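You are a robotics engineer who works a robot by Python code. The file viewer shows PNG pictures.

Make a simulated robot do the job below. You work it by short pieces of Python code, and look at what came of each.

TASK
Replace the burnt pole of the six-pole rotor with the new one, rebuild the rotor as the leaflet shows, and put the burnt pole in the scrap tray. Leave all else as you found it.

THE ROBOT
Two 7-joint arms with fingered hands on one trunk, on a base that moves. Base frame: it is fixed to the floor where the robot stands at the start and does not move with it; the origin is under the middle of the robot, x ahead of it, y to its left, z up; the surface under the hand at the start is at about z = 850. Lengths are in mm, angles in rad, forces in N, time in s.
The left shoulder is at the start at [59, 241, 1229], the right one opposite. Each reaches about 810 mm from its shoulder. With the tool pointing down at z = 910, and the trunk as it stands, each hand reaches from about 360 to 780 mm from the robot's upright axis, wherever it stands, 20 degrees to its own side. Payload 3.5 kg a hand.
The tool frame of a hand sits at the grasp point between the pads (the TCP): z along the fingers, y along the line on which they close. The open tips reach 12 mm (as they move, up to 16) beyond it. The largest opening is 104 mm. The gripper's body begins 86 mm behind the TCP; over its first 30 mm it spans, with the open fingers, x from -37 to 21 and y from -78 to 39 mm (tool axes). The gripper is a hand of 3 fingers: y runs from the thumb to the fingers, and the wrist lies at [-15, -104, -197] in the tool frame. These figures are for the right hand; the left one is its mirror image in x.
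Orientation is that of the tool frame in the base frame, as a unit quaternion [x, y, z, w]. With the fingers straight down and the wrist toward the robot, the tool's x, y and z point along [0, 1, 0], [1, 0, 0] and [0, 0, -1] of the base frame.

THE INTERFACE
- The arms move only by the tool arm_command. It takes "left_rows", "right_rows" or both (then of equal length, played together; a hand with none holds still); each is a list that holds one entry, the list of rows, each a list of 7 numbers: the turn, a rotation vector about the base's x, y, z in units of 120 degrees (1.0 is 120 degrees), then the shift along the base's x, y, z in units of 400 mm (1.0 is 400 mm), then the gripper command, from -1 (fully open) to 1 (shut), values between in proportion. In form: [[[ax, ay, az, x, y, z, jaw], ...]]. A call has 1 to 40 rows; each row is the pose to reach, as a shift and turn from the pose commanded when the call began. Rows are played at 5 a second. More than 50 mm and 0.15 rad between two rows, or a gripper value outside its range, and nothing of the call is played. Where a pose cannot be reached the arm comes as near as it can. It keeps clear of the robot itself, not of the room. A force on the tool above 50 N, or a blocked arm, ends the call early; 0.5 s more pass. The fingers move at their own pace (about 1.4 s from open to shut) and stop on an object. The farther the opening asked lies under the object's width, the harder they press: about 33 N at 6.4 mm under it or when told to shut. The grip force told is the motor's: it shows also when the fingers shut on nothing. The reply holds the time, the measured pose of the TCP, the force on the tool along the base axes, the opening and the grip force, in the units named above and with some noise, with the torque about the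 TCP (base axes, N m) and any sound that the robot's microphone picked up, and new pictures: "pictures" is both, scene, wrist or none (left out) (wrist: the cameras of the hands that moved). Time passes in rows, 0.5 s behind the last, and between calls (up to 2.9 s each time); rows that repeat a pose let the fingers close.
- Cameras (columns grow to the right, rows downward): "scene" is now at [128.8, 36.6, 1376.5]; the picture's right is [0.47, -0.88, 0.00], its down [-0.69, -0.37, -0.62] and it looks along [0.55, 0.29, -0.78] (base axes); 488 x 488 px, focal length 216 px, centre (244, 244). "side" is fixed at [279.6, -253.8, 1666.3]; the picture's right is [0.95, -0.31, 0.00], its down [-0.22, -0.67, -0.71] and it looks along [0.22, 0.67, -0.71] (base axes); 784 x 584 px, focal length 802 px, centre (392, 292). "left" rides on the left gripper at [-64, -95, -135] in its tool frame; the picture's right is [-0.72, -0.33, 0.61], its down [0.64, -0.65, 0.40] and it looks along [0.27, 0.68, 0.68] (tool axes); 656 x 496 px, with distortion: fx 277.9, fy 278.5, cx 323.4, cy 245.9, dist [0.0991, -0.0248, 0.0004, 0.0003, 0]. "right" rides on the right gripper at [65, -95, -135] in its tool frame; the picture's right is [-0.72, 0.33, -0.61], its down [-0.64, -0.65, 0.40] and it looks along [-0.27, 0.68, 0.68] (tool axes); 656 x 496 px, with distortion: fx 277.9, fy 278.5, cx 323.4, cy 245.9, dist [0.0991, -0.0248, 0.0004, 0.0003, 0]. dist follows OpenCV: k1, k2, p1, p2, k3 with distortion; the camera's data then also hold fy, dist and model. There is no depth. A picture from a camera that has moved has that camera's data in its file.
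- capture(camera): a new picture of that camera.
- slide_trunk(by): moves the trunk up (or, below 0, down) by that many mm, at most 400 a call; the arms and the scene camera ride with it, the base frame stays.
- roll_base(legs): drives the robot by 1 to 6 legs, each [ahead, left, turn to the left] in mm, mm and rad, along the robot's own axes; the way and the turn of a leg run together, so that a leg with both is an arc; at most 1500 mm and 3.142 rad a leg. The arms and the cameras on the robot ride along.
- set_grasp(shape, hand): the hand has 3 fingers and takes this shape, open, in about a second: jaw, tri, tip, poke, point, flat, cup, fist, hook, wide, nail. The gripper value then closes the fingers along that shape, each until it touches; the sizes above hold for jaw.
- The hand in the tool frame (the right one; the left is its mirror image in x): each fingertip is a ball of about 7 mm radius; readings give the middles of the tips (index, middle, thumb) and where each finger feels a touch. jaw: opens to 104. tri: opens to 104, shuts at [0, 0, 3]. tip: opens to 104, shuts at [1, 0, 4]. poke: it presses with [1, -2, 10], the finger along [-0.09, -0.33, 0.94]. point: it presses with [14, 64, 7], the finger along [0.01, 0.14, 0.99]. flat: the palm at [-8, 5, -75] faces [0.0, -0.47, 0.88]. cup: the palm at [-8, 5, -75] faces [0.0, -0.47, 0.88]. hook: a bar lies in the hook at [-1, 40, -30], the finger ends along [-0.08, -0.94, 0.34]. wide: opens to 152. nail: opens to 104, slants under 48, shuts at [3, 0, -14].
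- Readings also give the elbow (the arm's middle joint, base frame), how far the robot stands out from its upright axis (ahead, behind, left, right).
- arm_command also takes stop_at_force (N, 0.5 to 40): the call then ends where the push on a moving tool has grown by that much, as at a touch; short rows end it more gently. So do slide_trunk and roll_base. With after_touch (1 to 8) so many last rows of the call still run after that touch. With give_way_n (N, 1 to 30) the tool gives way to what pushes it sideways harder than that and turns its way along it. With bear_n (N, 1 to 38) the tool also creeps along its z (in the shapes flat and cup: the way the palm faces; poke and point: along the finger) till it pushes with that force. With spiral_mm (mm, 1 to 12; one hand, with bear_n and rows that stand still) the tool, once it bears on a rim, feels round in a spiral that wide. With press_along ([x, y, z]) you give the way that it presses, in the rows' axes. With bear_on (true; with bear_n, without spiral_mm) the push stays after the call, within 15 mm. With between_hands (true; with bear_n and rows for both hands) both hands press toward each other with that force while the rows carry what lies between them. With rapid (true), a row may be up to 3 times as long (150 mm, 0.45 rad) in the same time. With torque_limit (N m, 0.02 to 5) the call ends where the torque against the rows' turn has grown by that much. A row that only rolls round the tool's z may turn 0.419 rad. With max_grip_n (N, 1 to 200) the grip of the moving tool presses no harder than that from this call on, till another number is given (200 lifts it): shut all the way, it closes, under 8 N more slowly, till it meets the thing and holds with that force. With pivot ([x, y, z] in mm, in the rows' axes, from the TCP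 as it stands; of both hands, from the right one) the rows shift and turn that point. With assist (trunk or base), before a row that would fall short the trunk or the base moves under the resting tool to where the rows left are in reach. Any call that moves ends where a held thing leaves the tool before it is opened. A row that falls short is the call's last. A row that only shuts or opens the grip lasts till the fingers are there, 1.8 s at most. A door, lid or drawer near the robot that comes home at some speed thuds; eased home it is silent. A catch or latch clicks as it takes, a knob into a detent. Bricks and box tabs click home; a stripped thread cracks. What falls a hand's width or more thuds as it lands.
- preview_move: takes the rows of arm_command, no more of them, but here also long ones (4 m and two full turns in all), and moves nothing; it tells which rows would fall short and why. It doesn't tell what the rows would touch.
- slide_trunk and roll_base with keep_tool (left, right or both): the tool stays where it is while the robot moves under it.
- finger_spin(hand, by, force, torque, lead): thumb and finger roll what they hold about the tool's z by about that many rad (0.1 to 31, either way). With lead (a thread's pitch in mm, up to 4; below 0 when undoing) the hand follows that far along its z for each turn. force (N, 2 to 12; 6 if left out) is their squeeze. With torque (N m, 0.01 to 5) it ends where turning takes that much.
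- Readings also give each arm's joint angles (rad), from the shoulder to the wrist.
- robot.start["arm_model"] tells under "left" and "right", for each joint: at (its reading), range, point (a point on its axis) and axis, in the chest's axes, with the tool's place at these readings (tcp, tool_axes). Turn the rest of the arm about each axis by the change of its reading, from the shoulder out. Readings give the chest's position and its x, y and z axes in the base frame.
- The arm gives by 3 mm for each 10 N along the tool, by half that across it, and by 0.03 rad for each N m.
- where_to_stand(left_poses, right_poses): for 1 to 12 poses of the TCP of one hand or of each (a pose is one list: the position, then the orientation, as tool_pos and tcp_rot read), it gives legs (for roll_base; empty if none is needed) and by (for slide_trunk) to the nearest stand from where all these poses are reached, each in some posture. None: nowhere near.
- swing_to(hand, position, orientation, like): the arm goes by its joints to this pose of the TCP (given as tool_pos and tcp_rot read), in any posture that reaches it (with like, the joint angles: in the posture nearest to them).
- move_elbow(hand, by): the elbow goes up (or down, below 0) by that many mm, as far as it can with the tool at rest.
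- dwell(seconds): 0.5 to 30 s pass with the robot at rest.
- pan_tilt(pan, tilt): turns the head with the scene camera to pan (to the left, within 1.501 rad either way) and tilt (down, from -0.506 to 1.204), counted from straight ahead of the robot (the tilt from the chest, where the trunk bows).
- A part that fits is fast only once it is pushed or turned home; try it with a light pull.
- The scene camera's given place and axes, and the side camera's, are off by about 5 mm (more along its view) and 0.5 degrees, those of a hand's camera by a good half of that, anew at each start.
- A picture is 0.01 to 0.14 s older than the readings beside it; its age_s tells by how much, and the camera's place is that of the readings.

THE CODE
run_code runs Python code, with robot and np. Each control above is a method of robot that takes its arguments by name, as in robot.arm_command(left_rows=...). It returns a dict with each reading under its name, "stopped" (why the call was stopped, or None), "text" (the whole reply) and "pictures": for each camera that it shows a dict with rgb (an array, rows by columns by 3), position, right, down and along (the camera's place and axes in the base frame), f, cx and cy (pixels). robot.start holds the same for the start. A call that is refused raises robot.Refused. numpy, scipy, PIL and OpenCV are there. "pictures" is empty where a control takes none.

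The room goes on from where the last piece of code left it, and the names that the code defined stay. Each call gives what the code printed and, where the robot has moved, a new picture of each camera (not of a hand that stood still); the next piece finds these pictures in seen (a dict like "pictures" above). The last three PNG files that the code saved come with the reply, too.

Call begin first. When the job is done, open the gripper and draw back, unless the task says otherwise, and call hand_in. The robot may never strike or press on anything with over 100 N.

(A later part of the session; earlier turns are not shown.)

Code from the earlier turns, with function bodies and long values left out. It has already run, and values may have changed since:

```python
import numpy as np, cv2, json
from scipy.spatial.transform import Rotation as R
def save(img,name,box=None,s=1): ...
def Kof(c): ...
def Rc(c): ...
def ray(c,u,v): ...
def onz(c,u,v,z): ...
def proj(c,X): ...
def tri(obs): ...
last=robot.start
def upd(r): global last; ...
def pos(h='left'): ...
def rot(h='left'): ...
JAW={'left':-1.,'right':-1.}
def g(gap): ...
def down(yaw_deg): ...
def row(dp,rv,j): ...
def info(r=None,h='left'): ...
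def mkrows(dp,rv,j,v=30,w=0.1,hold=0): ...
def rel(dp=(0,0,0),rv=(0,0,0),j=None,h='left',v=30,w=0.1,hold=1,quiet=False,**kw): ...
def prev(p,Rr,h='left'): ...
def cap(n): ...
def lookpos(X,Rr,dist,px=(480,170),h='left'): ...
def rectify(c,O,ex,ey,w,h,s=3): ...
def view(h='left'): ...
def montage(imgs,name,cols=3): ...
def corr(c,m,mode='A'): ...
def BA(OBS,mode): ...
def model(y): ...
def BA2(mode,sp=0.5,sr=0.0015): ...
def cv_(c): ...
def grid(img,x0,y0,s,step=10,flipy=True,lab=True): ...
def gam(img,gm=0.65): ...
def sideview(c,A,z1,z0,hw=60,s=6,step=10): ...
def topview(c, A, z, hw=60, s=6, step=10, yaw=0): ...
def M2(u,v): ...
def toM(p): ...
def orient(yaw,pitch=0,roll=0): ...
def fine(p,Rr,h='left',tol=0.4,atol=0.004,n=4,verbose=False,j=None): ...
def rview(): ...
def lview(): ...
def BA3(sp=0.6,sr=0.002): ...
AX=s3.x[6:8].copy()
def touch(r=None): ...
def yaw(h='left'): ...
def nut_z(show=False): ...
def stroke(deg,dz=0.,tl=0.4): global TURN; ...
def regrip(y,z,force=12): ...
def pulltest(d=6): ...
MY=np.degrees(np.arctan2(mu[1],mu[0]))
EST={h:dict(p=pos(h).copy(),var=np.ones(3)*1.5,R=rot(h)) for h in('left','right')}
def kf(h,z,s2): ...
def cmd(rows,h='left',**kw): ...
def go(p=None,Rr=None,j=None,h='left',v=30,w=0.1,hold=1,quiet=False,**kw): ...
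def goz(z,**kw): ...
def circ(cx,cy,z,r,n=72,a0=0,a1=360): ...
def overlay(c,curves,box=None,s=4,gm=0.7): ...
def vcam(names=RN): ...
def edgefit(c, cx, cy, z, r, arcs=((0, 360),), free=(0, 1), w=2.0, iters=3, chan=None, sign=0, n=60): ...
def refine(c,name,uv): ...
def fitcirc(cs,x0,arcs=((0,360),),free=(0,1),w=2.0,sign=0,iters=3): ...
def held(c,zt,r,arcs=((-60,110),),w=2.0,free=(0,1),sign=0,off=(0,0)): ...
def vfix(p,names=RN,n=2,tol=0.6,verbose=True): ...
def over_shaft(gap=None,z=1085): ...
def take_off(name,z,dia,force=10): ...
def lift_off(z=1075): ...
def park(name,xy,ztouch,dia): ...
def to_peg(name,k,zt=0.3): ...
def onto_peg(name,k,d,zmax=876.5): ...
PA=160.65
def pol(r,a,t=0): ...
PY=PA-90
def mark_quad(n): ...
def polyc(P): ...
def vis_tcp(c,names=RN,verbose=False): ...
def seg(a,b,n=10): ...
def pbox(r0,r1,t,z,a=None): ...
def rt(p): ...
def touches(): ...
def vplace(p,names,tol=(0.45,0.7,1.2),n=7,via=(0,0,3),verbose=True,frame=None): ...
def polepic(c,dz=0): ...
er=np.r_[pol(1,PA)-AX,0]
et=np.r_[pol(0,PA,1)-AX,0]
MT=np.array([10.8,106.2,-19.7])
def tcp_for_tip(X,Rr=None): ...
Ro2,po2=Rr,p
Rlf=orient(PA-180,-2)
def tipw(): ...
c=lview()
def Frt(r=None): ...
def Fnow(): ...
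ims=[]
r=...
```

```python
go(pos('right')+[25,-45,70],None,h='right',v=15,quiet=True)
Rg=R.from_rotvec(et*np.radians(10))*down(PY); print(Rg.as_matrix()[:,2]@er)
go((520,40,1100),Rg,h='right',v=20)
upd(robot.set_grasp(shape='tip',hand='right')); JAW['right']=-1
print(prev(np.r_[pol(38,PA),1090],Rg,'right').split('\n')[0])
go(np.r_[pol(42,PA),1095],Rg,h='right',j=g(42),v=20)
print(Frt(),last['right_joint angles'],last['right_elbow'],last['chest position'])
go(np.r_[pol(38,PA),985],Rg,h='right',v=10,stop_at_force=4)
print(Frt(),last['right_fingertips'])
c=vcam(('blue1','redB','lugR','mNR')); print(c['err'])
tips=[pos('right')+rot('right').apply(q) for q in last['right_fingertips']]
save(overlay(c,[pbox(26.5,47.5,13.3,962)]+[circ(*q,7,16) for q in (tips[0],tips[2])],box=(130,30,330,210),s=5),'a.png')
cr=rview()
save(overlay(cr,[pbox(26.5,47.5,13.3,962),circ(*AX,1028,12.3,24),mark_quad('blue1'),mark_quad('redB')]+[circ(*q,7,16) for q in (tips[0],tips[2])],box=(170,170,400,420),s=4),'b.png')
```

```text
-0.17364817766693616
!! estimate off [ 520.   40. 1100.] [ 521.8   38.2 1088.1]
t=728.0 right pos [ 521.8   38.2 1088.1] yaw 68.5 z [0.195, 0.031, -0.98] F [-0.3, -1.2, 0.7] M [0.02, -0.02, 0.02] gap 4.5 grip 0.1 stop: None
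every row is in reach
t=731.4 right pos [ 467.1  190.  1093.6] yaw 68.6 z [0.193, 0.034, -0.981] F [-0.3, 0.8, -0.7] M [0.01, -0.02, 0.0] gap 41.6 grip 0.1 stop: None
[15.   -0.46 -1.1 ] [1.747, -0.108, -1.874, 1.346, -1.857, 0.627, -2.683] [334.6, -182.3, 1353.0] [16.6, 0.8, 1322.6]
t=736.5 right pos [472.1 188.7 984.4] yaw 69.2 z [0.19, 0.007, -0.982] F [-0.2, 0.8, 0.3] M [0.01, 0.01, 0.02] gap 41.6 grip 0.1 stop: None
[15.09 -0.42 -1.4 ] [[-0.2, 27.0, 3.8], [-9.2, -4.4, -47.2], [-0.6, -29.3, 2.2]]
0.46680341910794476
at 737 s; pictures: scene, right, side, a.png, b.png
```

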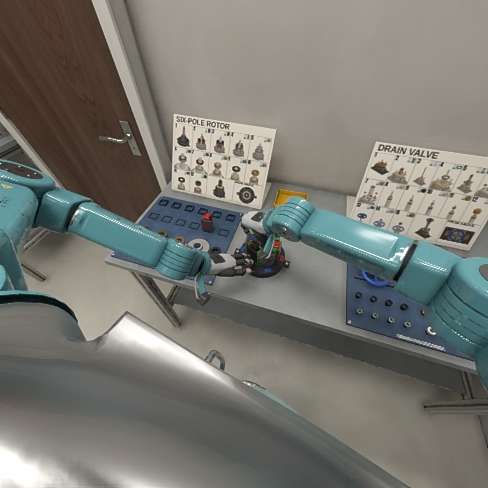

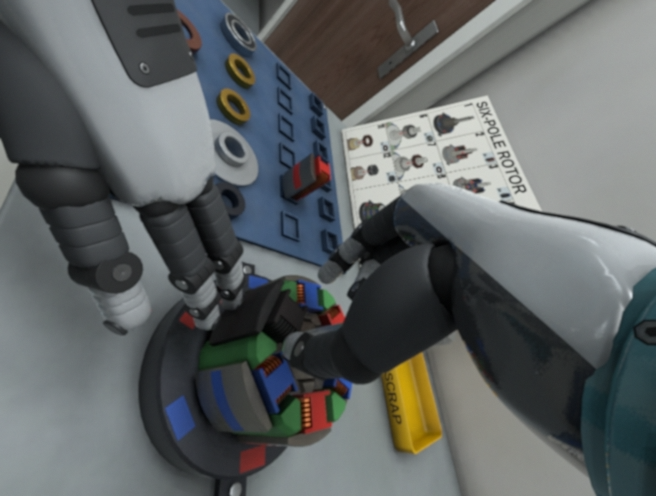

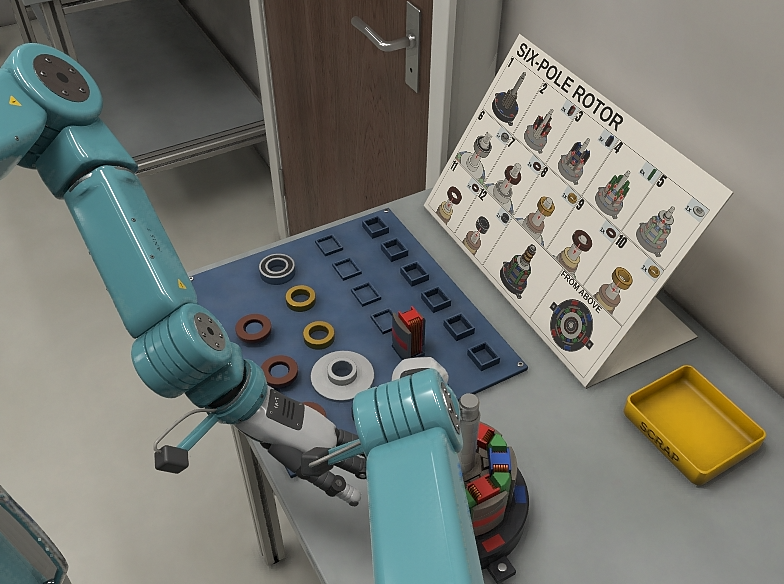

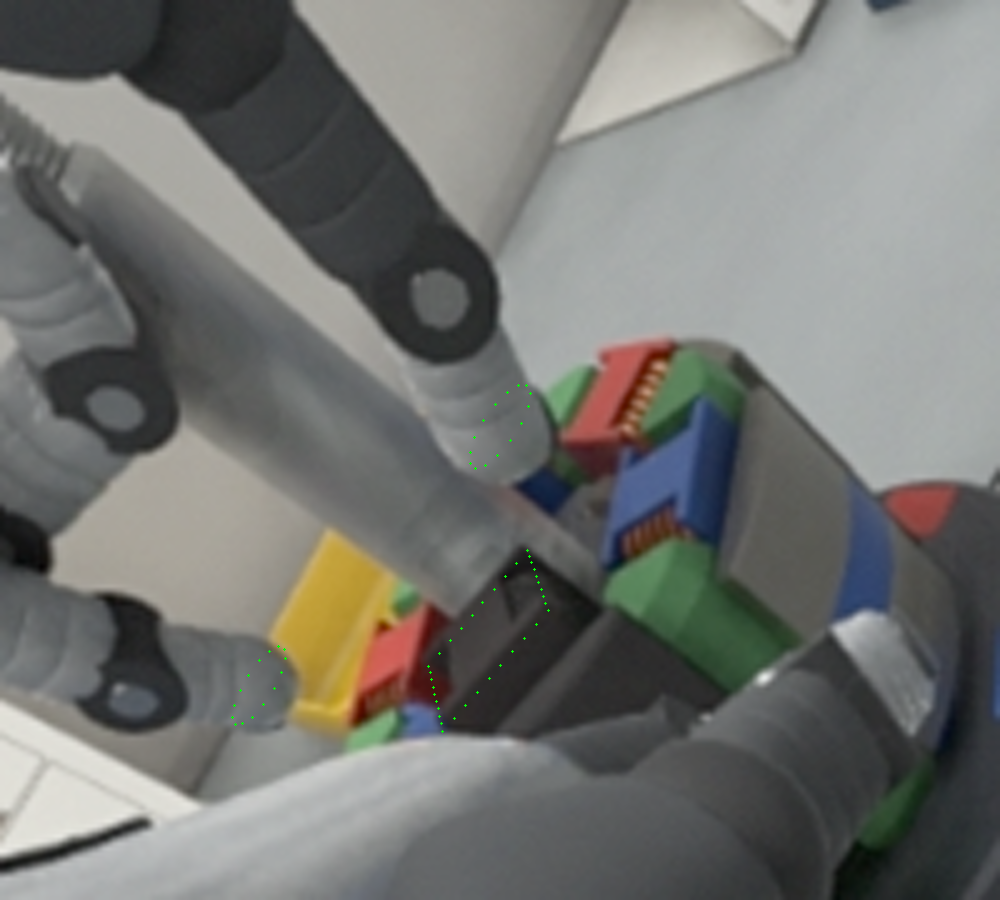

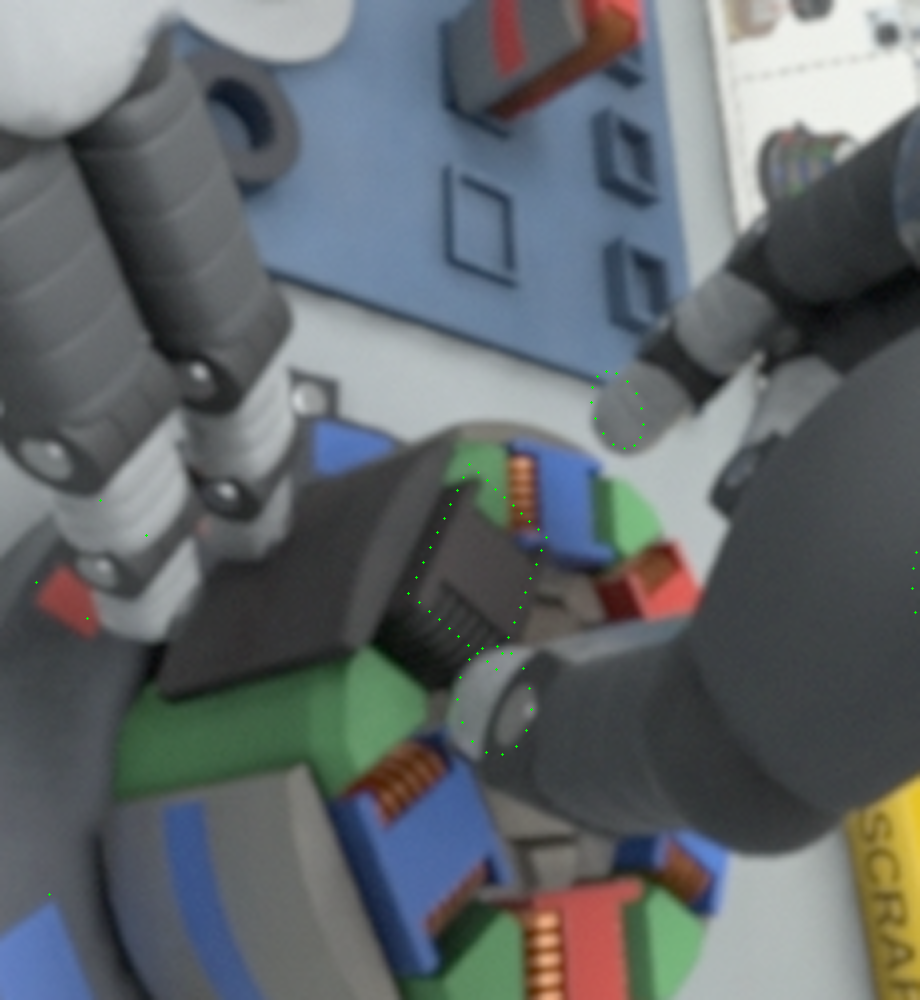

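```python
EST['right']=dict(p=pos('right').copy(),var=np.ones(3)*1.0,R=rot('right'))
Rg2=R.from_rotvec(er*np.radians(-1.0))*Rg; print(Rg2.as_matrix()[:,2]@et,Rg.as_matrix()[:,2])
r=go(np.r_[pol(38,PA),972],Rg2,h='right',v=4,w=0.03,stop_at_force=3)
def rtips(): return [rt(pos('right')+rot('right').apply(q)).round(1).tolist() for q in last['right_fingertips']]
print(rtips(),last['right_joint angles'])
r=rel((0,0,-15),h='right',v=0.8,hold=0,stop_at_force=1.5); print(rtips(),Frt())
c=vcam(('blue1','redB','lugR','mNR'))
tips=[pos('right')+rot('right').apply(q) for q in last['right_fingertips']]
save(overlay(c,[pbox(26.5,47.5,13.3,962)]+[circ(*q,7,16) for q in (tips[0],tips[2])],box=(150,60,310,210),s=6),'a.png')
save(gam(rview()['rgb']),'b.png',(200,230,380,400),5)
```

```text
-0.017187265168157547 [ 0.16 -0.06 -0.98]
t=737.8 right pos [472.8 187.9 973.3] yaw 70.8 z [0.173, -0.04, -0.984] F [-0.3, 0.3, 0.5] M [0.01, -0.02, 0.0] gap 41.6 grip 0.0 stop: None
[[36.8, -27.2, 970.1], [36.8, 5.2, 1021.3], [36.5, 29.1, 970.7]] [1.326, -0.173, -1.712, 1.072, -2.058, 0.709, -2.998]
t=741.7 right pos [472.8 186.6 962.4] yaw 70.6 z [0.169, -0.041, -0.985] F [-1.6, -0.2, 1.6] M [-0.08, 0.0, 0.02] gap 40.1 grip 0.0 stop: stopped in row 17 (right hand): the force on the tool changed by as much as was asked; the commanded pose now lies on the row's line, as far along as the tool got
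[[36.2, -26.0, 959.2], [36.2, 6.3, 1010.4], [36.2, 30.3, 959.8]] [ 9.71  0.12 -1.9 ]
at 742 s; pictures: scene, right, side, a.png, b.png
```

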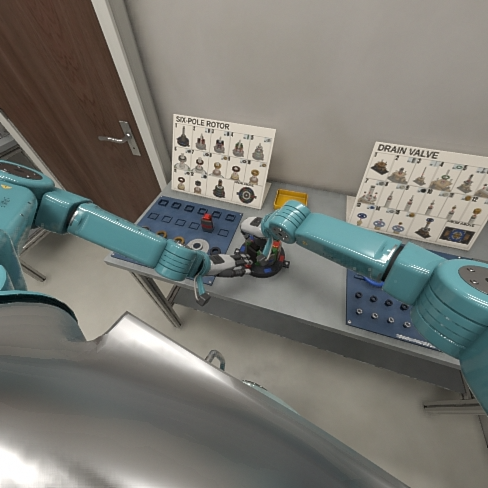

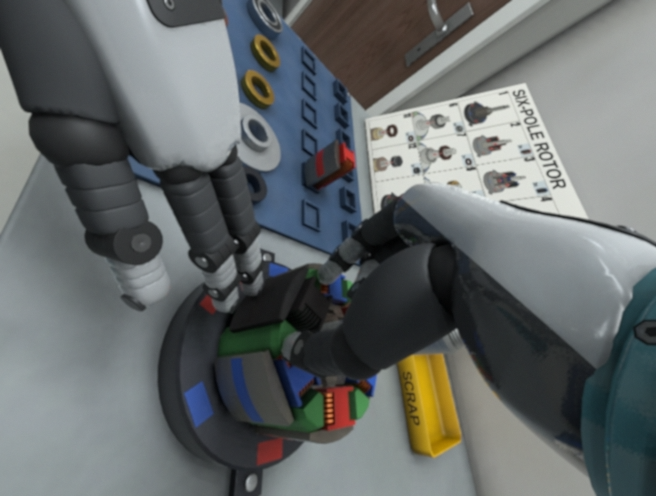

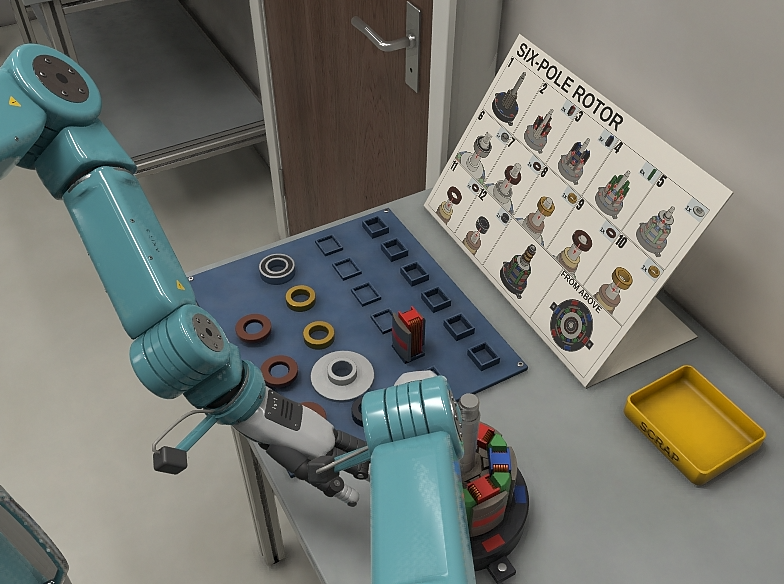

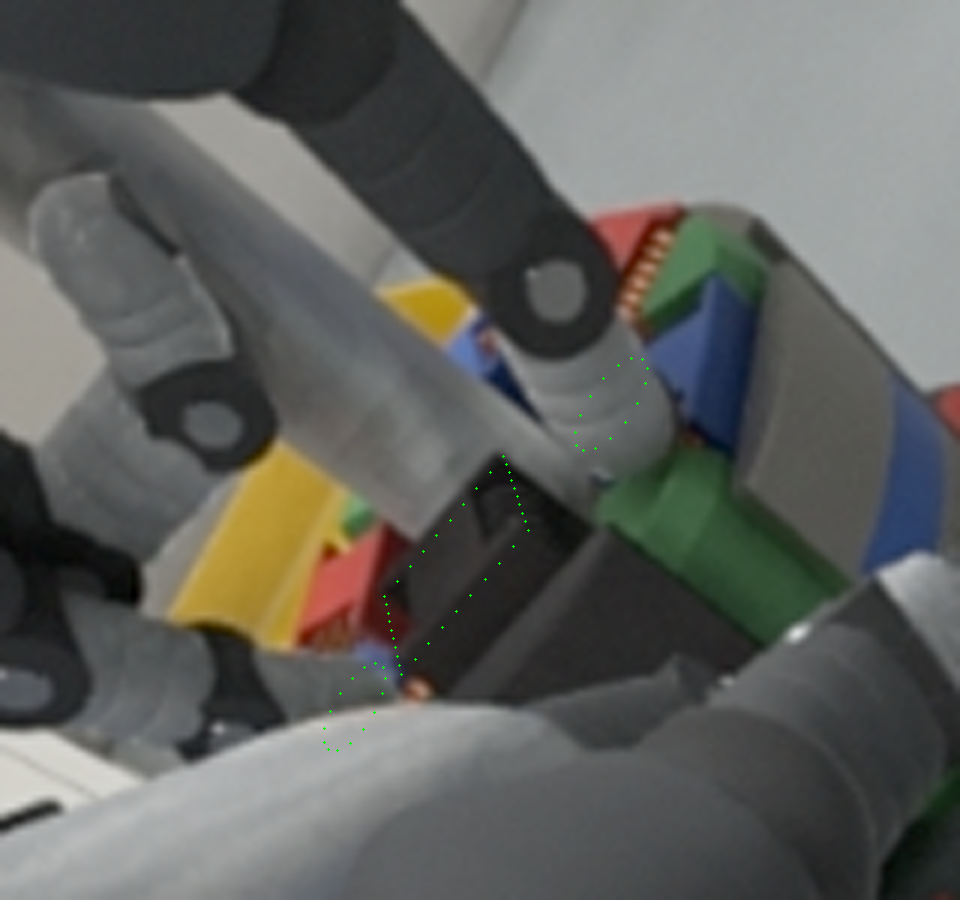

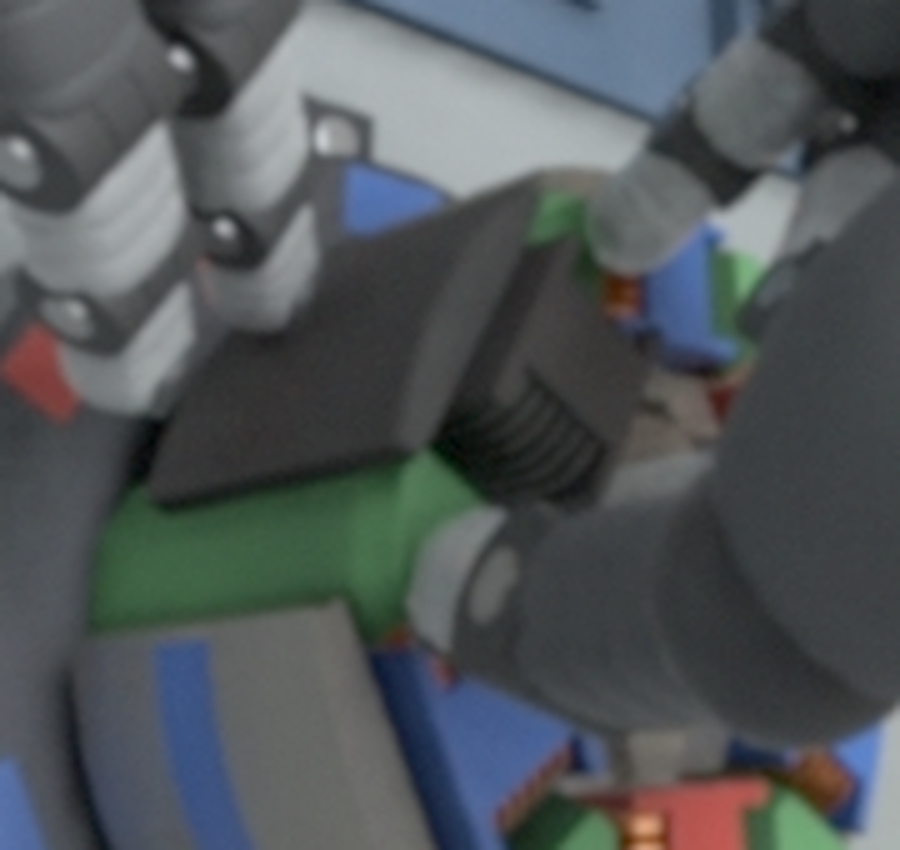

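```python
r=rel(er*2.0-et*1.5,h='right',v=1,hold=1)
r=rel(j=g(8),h='right',hold=6,max_grip_n=20)
def rtouch(): 
    print('   tips',rtips(),'touch',[None if q is None else rt(pos('right')+rot('right').apply(q)).round(1).tolist() for q in (last.get('right_touch') or [])],'Fr',last.get('right_mean force'),'Fl',Frt())
rtouch()
def lpic(dz=12):
    c=vcam(('blue1','redB','lugR','mNR')); return overlay(c,[pbox(26.5,47.5,13.3,950+dz)],box=(130,40,310,210),s=5)
a=lpic(); b=cv2.resize(gam(rview()['rgb'])[230:400,200:380],None,fx=5,fy=5,interpolation=cv2.INTER_CUBIC)
montage([a,b],'a.png',2)
```

```text
t=743.1 right pos [472.7 188.8 961.8] yaw 70.6 z [0.169, -0.039, -0.985] F [-0.6, -0.9, 1.3] M [-0.06, 0.05, -0.01] gap 42.7 grip 0.1 stop: None
t=746.6 right pos [472.9 188.8 961.6] yaw 70.6 z [0.169, -0.039, -0.985] F [0.0, -0.7, 0.1] M [-0.05, 0.03, 0.0] gap 8.3 grip 0.0 stop: None
   tips [[37.5, -13.1, 957.6], [36.9, 4.3, 1009.6], [37.3, 12.3, 957.3]] touch [None, None, [37.3, 13.3, 949.5]] Fr [-0.01, 0.2, 1.35] Fl [ 7.94 -0.64  0.57]
at 747 s; pictures: scene, right, side, a.png
```

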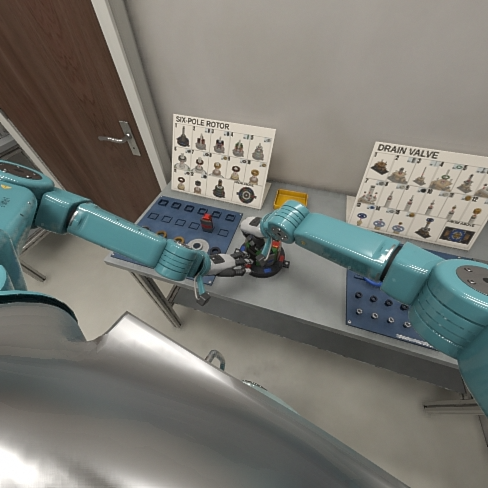

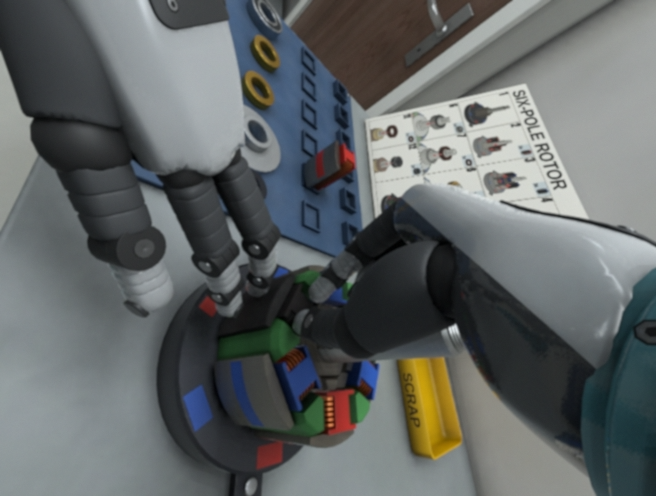

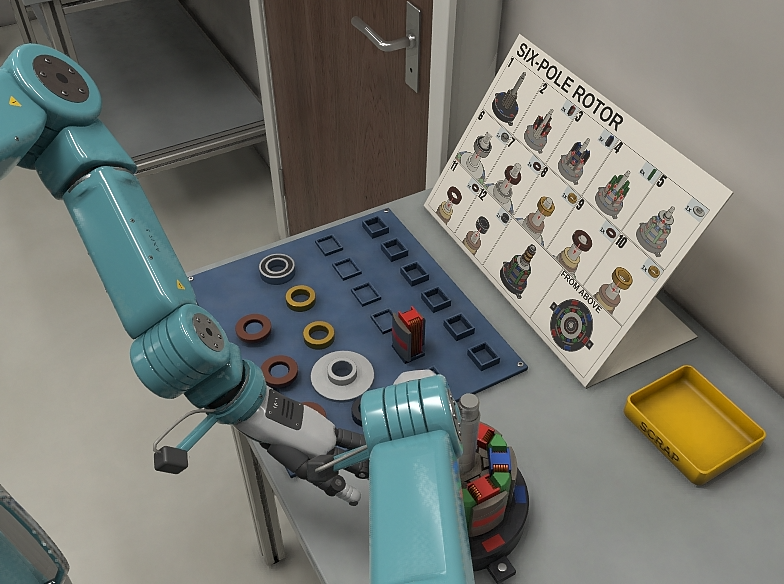

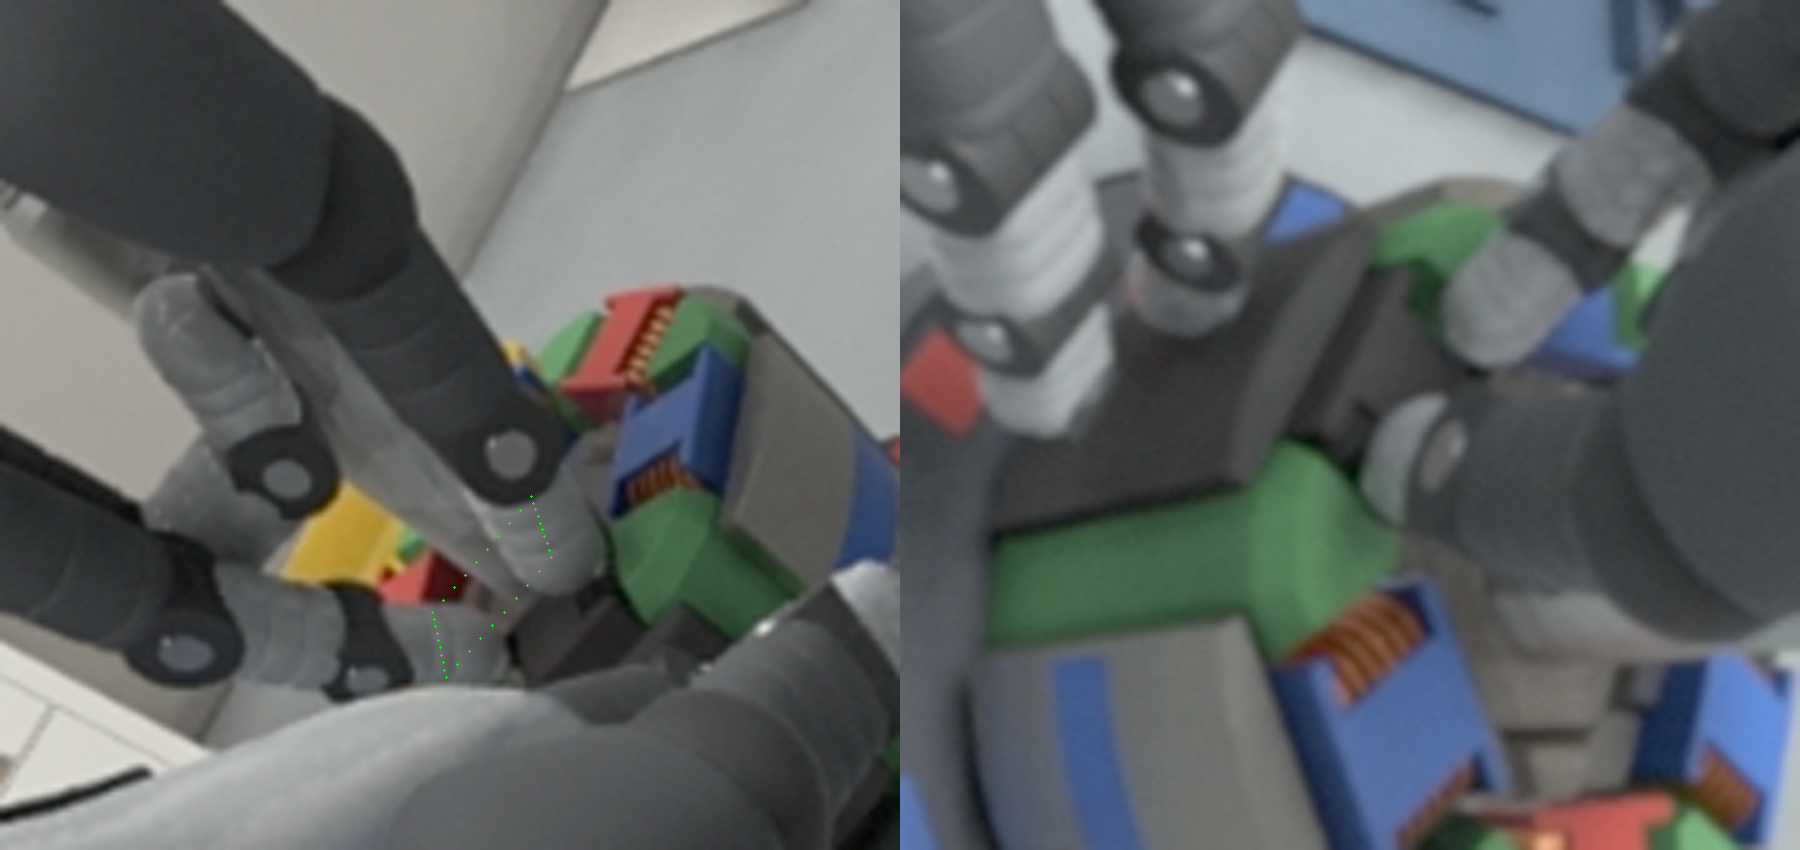

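```python
rel((0,0,20),h='right',v=5,quiet=True)
go(np.r_[pol(44,PA),1085],Rg,h='right',v=15,quiet=True)
rel(er*16,v=3,quiet=True); EST['left']=dict(p=pos().copy(),var=np.ones(3)*1.5,R=rot())
go((520,40,1075),Rg,h='right',v=20,j=g(5))
go(po2+[30,-30,70],Ro2,h='right',v=20); go(po2,Ro2,h='right',v=12,stop_at_force=5)
go(tcp_for_tip(np.r_[pol(76,PA,-1),900]),Rlf,v=8); touch()
Rlf2=orient(PA-180,18)
print(prev(tcp_for_tip(np.r_[pol(60,PA,-1),888],Rlf2),Rlf2))
r=rel((0,0,-18),v=1,hold=0,stop_at_force=1.5); touch(); print(tipw())
r=rel(-er*20,v=1,hold=0,stop_at_force=4); touch(); print(tipw())
save(sideview(rview(),pol(60,PA),985,865,45,8,5),'a.png')
```

```text
!! estimate off [ 520.   40. 1075.] [ 505.5   83.8 1076.8]
t=753.2 right pos [ 505.5   83.8 1076.8] yaw 70.5 z [0.163, -0.052, -0.985] F [0.9, 1.0, 0.3] M [-0.01, 0.02, 0.0] gap 5.5 grip 0.0 stop: None
t=756.2 right pos [ 533.    41.  1007.1] yaw 49.8 z [0.433, 0.51, -0.744] F [0.5, 0.0, 0.5] M [0.02, 0.01, -0.01] gap 5.5 grip 0.0 stop: None
t=760.0 right pos [505.3  72.2 936.4] yaw 49.7 z [0.433, 0.508, -0.745] F [0.6, 0.0, 1.1] M [-0.03, 0.04, -0.01] gap 5.5 grip 0.1 stop: None
t=761.2 left pos [333.2 226.5 883.5] yaw -19.4 z [-0.032, 0.017, -0.999] F [0.6, 0.6, 0.1] M [-0.04, -0.03, 0.01] gap 0.2 grip 0.1 stop: None
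   tips [[-11.5, 95.6, -24.6], [9.8, 106.6, -20.4], [-40.3, 56.3, -46.9]] touch None meanF None []
every row is in reach
left fingertips at the last pose, as now bent (base frame): [[433.0, 179.0, 890.0], [451.0, 196.0, 889.0], [382.0, 167.0, 899.0]]
t=765.1 left pos [332.8 226.1 869.7] yaw -19.4 z [-0.027, 0.018, -0.999] F [0.0, 0.1, 0.7] M [-0.03, -0.16, -0.04] gap 0.2 grip 0.1 stop: stopped in row 17 (left hand): the force on the tool changed by as much as was asked; the commanded pose now lies on the row's line, as far along as the tool got
   tips [[-11.5, 95.6, -24.6], [10.6, 106.3, -19.3], [-40.3, 56.3, -46.9]] touch [None, [11.1, 108.1, -14.5], None] meanF None []
[ 75.45  -0.22 885.73]
t=769.0 left pos [346.9 222.8 869.6] yaw -19.2 z [-0.02, 0.011, -1.0] F [-1.7, 0.6, 1.5] M [-0.07, -0.15, 0.03] gap 0.2 grip 0.0 stop: stopped in row 17 (left hand): the force on the tool changed by as much as was asked; the commanded pose now lies on the row's line, as far along as the tool got
   tips [[-11.5, 95.6, -24.6], [10.4, 104.9, -18.2], [-40.3, 56.3, -46.9]] touch [None, [9.7, 108.3, -16.2], None] meanF None []
[ 62.66  -1.95 885.51]
at 769 s; pictures: scene, right, left, side, a.png
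```

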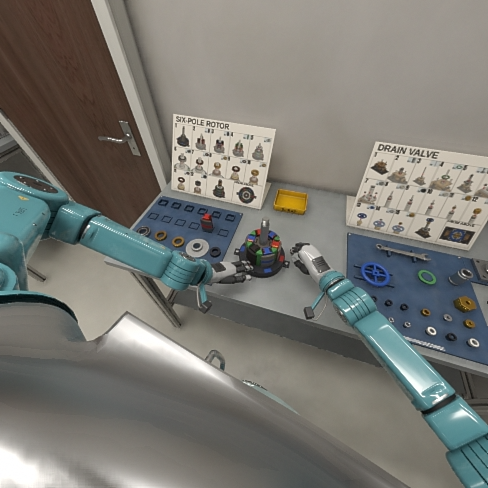

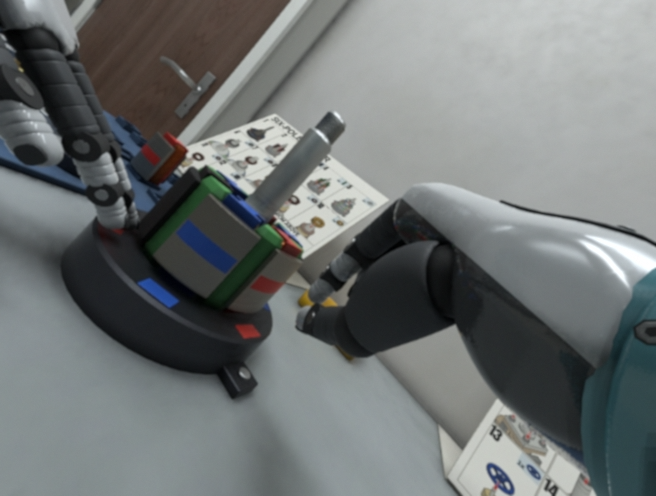

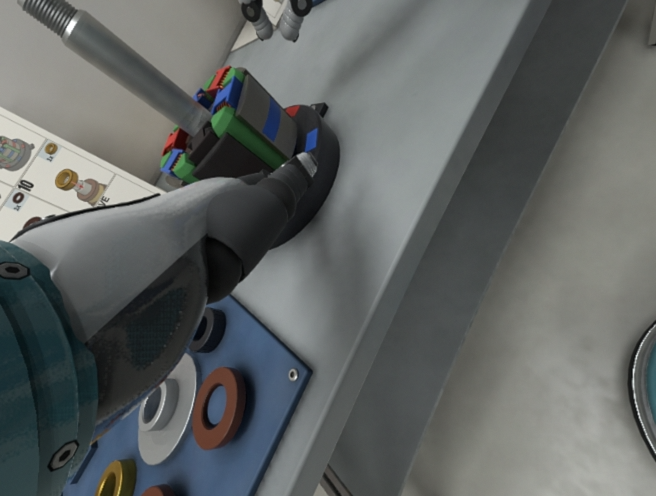

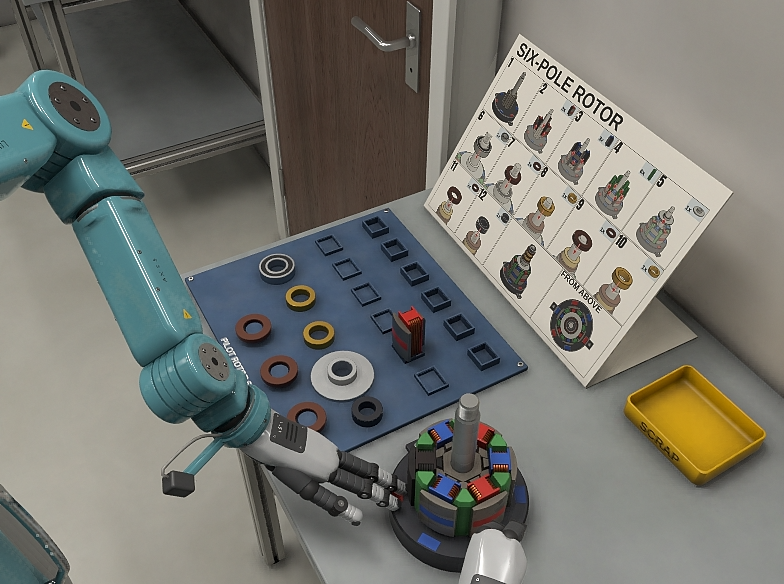

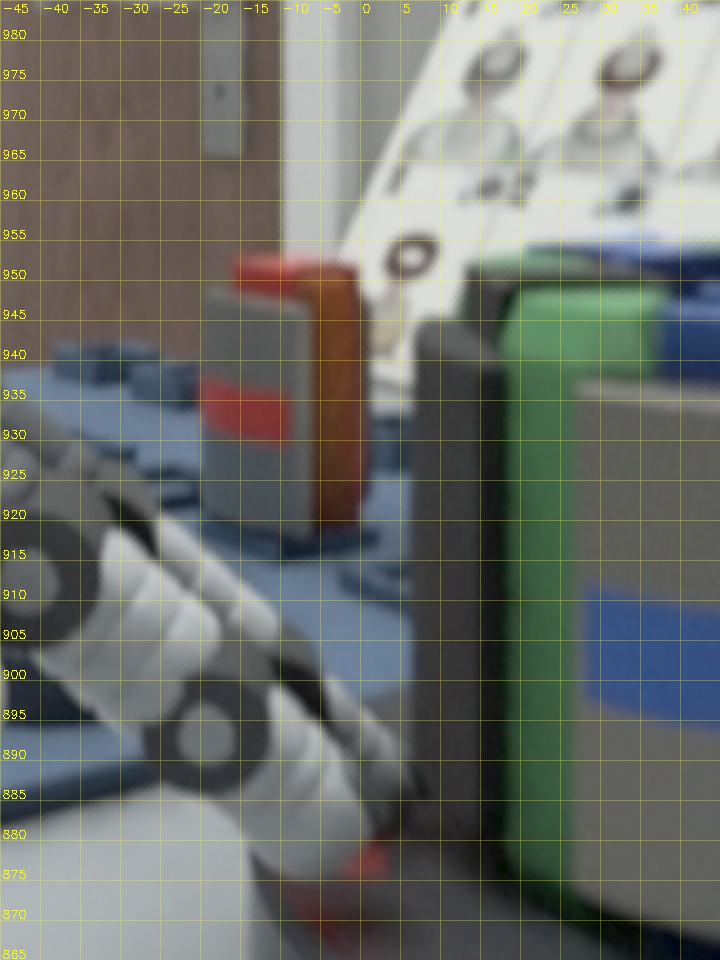

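```python
def pivot_tip(dpitch,shift,n=6,hold=1,**kw):
    R0=EST['left']['R']; ax=R0.apply([1,0,0])*-1   # pitching forward is a turn about the tool's -x
    rows=[]
    for i in range(1,n+1):
        rv=ax*np.radians(dpitch)*i/n; Rk=R.from_rotvec(rv)*R0
        rows.append(row(R0.apply(MT)-Rk.apply(MT)+np.array(shift)*i/n,rv,JAW['left']))
    return cmd(rows+[rows[-1]]*hold,**kw)
def pitch(): z=rot().apply([0,0,1]); return np.degrees(np.arctan2(-z@er,-z[2]))
def spic(): return sideview(rview(),pol(56,PA),995,870,36,5.5,5)
for k in range(5):
    r=rel(-er*2.0,v=1,hold=1,stop_at_force=12,quiet=True); F=Fnow(); print(F,tipw())
    if F[0]>10.5 or r['stopped']: break
ims=[spic()]
for k in range(5):
    dr=np.clip((12-Frt()[0])*0.5,-1,2.0)+0.6
    r=pivot_tip(4.5,-er*dr+[0,0,0.6],stop_at_force=12); F=Fnow(); print('pitch %.1f'%pitch(),F,tipw(),last['left_fingertips'][1],last.get('left_touch'),r['stopped'])
    ims.append(spic())
    if r['stopped'] or np.abs(F).max()>22: break
montage(ims,'a.png',3)
```

```text
[5.81 0.6  1.1 ] [ 62.5   -1.36 883.79]
[9.74 0.4  1.71] [ 62.51  -1.46 884.97]
[12.25  0.1   1.75] [ 60.92  -0.93 883.22]
!! estimate off [354.62 220.12 861.89] [347.5 221.3 860.7]
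pitch 2.5 [13.42  0.46 -0.47] [ 61.86  -2.24 885.51] [11.2, 106.4, -20.4] [None, [9.6, 109.9, -21.0], None] None
pitch 7.1 [ 9.71 -0.17 -0.86] [ 59.65  -1.55 885.74] [10.8, 107.1, -20.8] [None, [10.4, 110.0, -21.3], None] None
pitch 11.2 [ 6.44  0.31 -3.27] [ 57.92  -3.21 886.3 ] [11.1, 105.9, -23.0] [[-12.9, 96.5, -19.7], [10.4, 109.3, -27.9], None] None
pitch 16.0 [11.6  -0.31 -1.54] [ 56.64  -0.34 884.86] [10.7, 106.1, -18.2] [None, [8.8, 112.1, -16.7], None] None
pitch 20.5 [10.83 -0.85 -4.95] [ 57.64  -0.55 885.59] [11.4, 105.6, -21.2] [None, [7.4, 112.9, -18.4], None] None
at 786 s; pictures: scene, left, side, a.png
```

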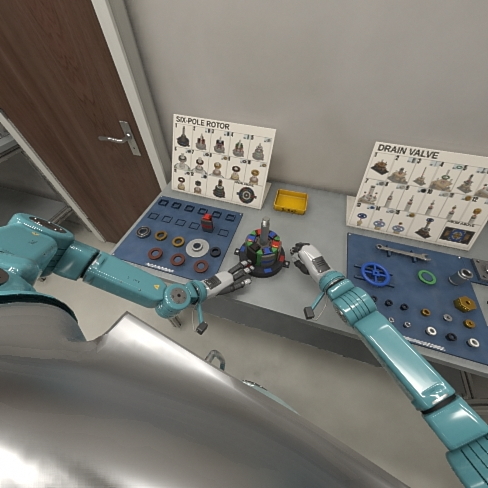

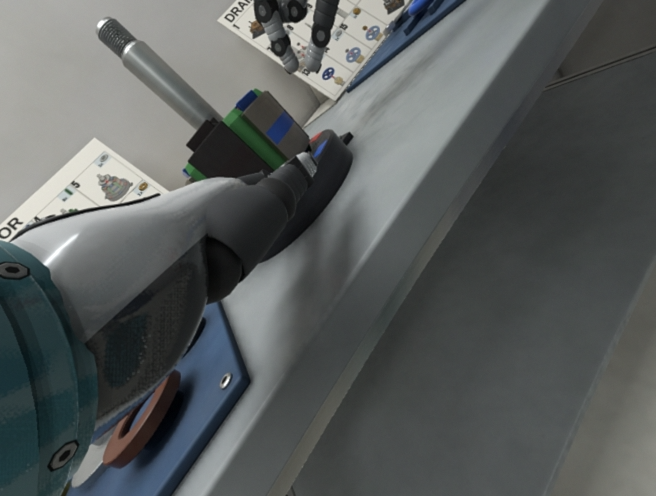

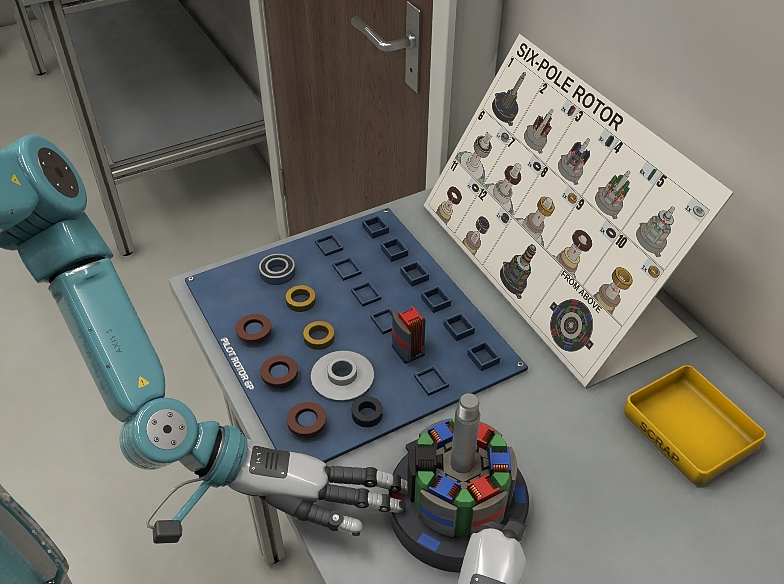

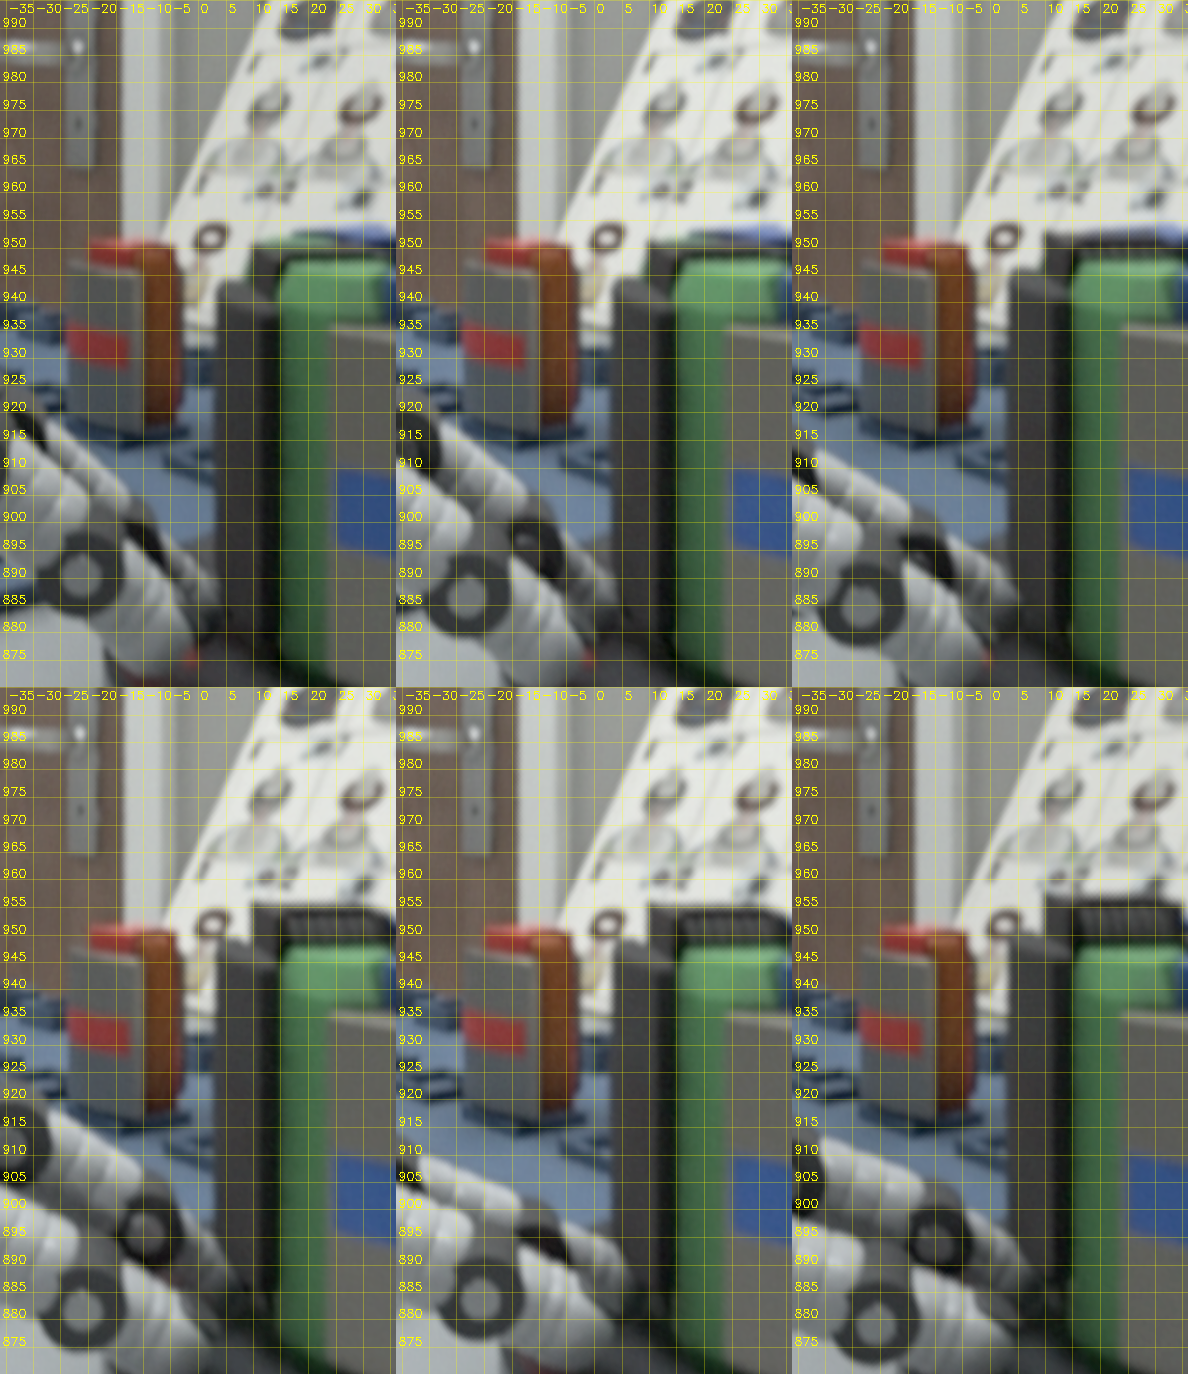

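```python
ims=[]
for dz in (13,13):
    r=rel(np.array([0,0,dz])+er*0.5,v=1.3,hold=1,stop_at_force=12,quiet=True); F=Fnow(); print('up',F,tipw(),last['left_fingertips'][1],last.get('left_touch'),r['stopped'])
    ims.append(sideview(rview(),pol(50,PA),1000,870,45,7,5))
    if r['stopped'] or np.abs(F).max()>22: break
montage(ims,'a.png',2)
```

```text
up [11.28 -0.07 -7.23] [ 57.37  -2.16 893.68] [11.4, 105.8, -18.7] [None, [9.3, 111.0, -23.2], None] None
up [12.93 -0.6  -7.28] [ 57.54  -0.73 909.14] [9.8, 106.4, -20.4] [None, [10.1, 113.1, -22.4], None] None
at 793 s; pictures: scene, left, side, a.png
```

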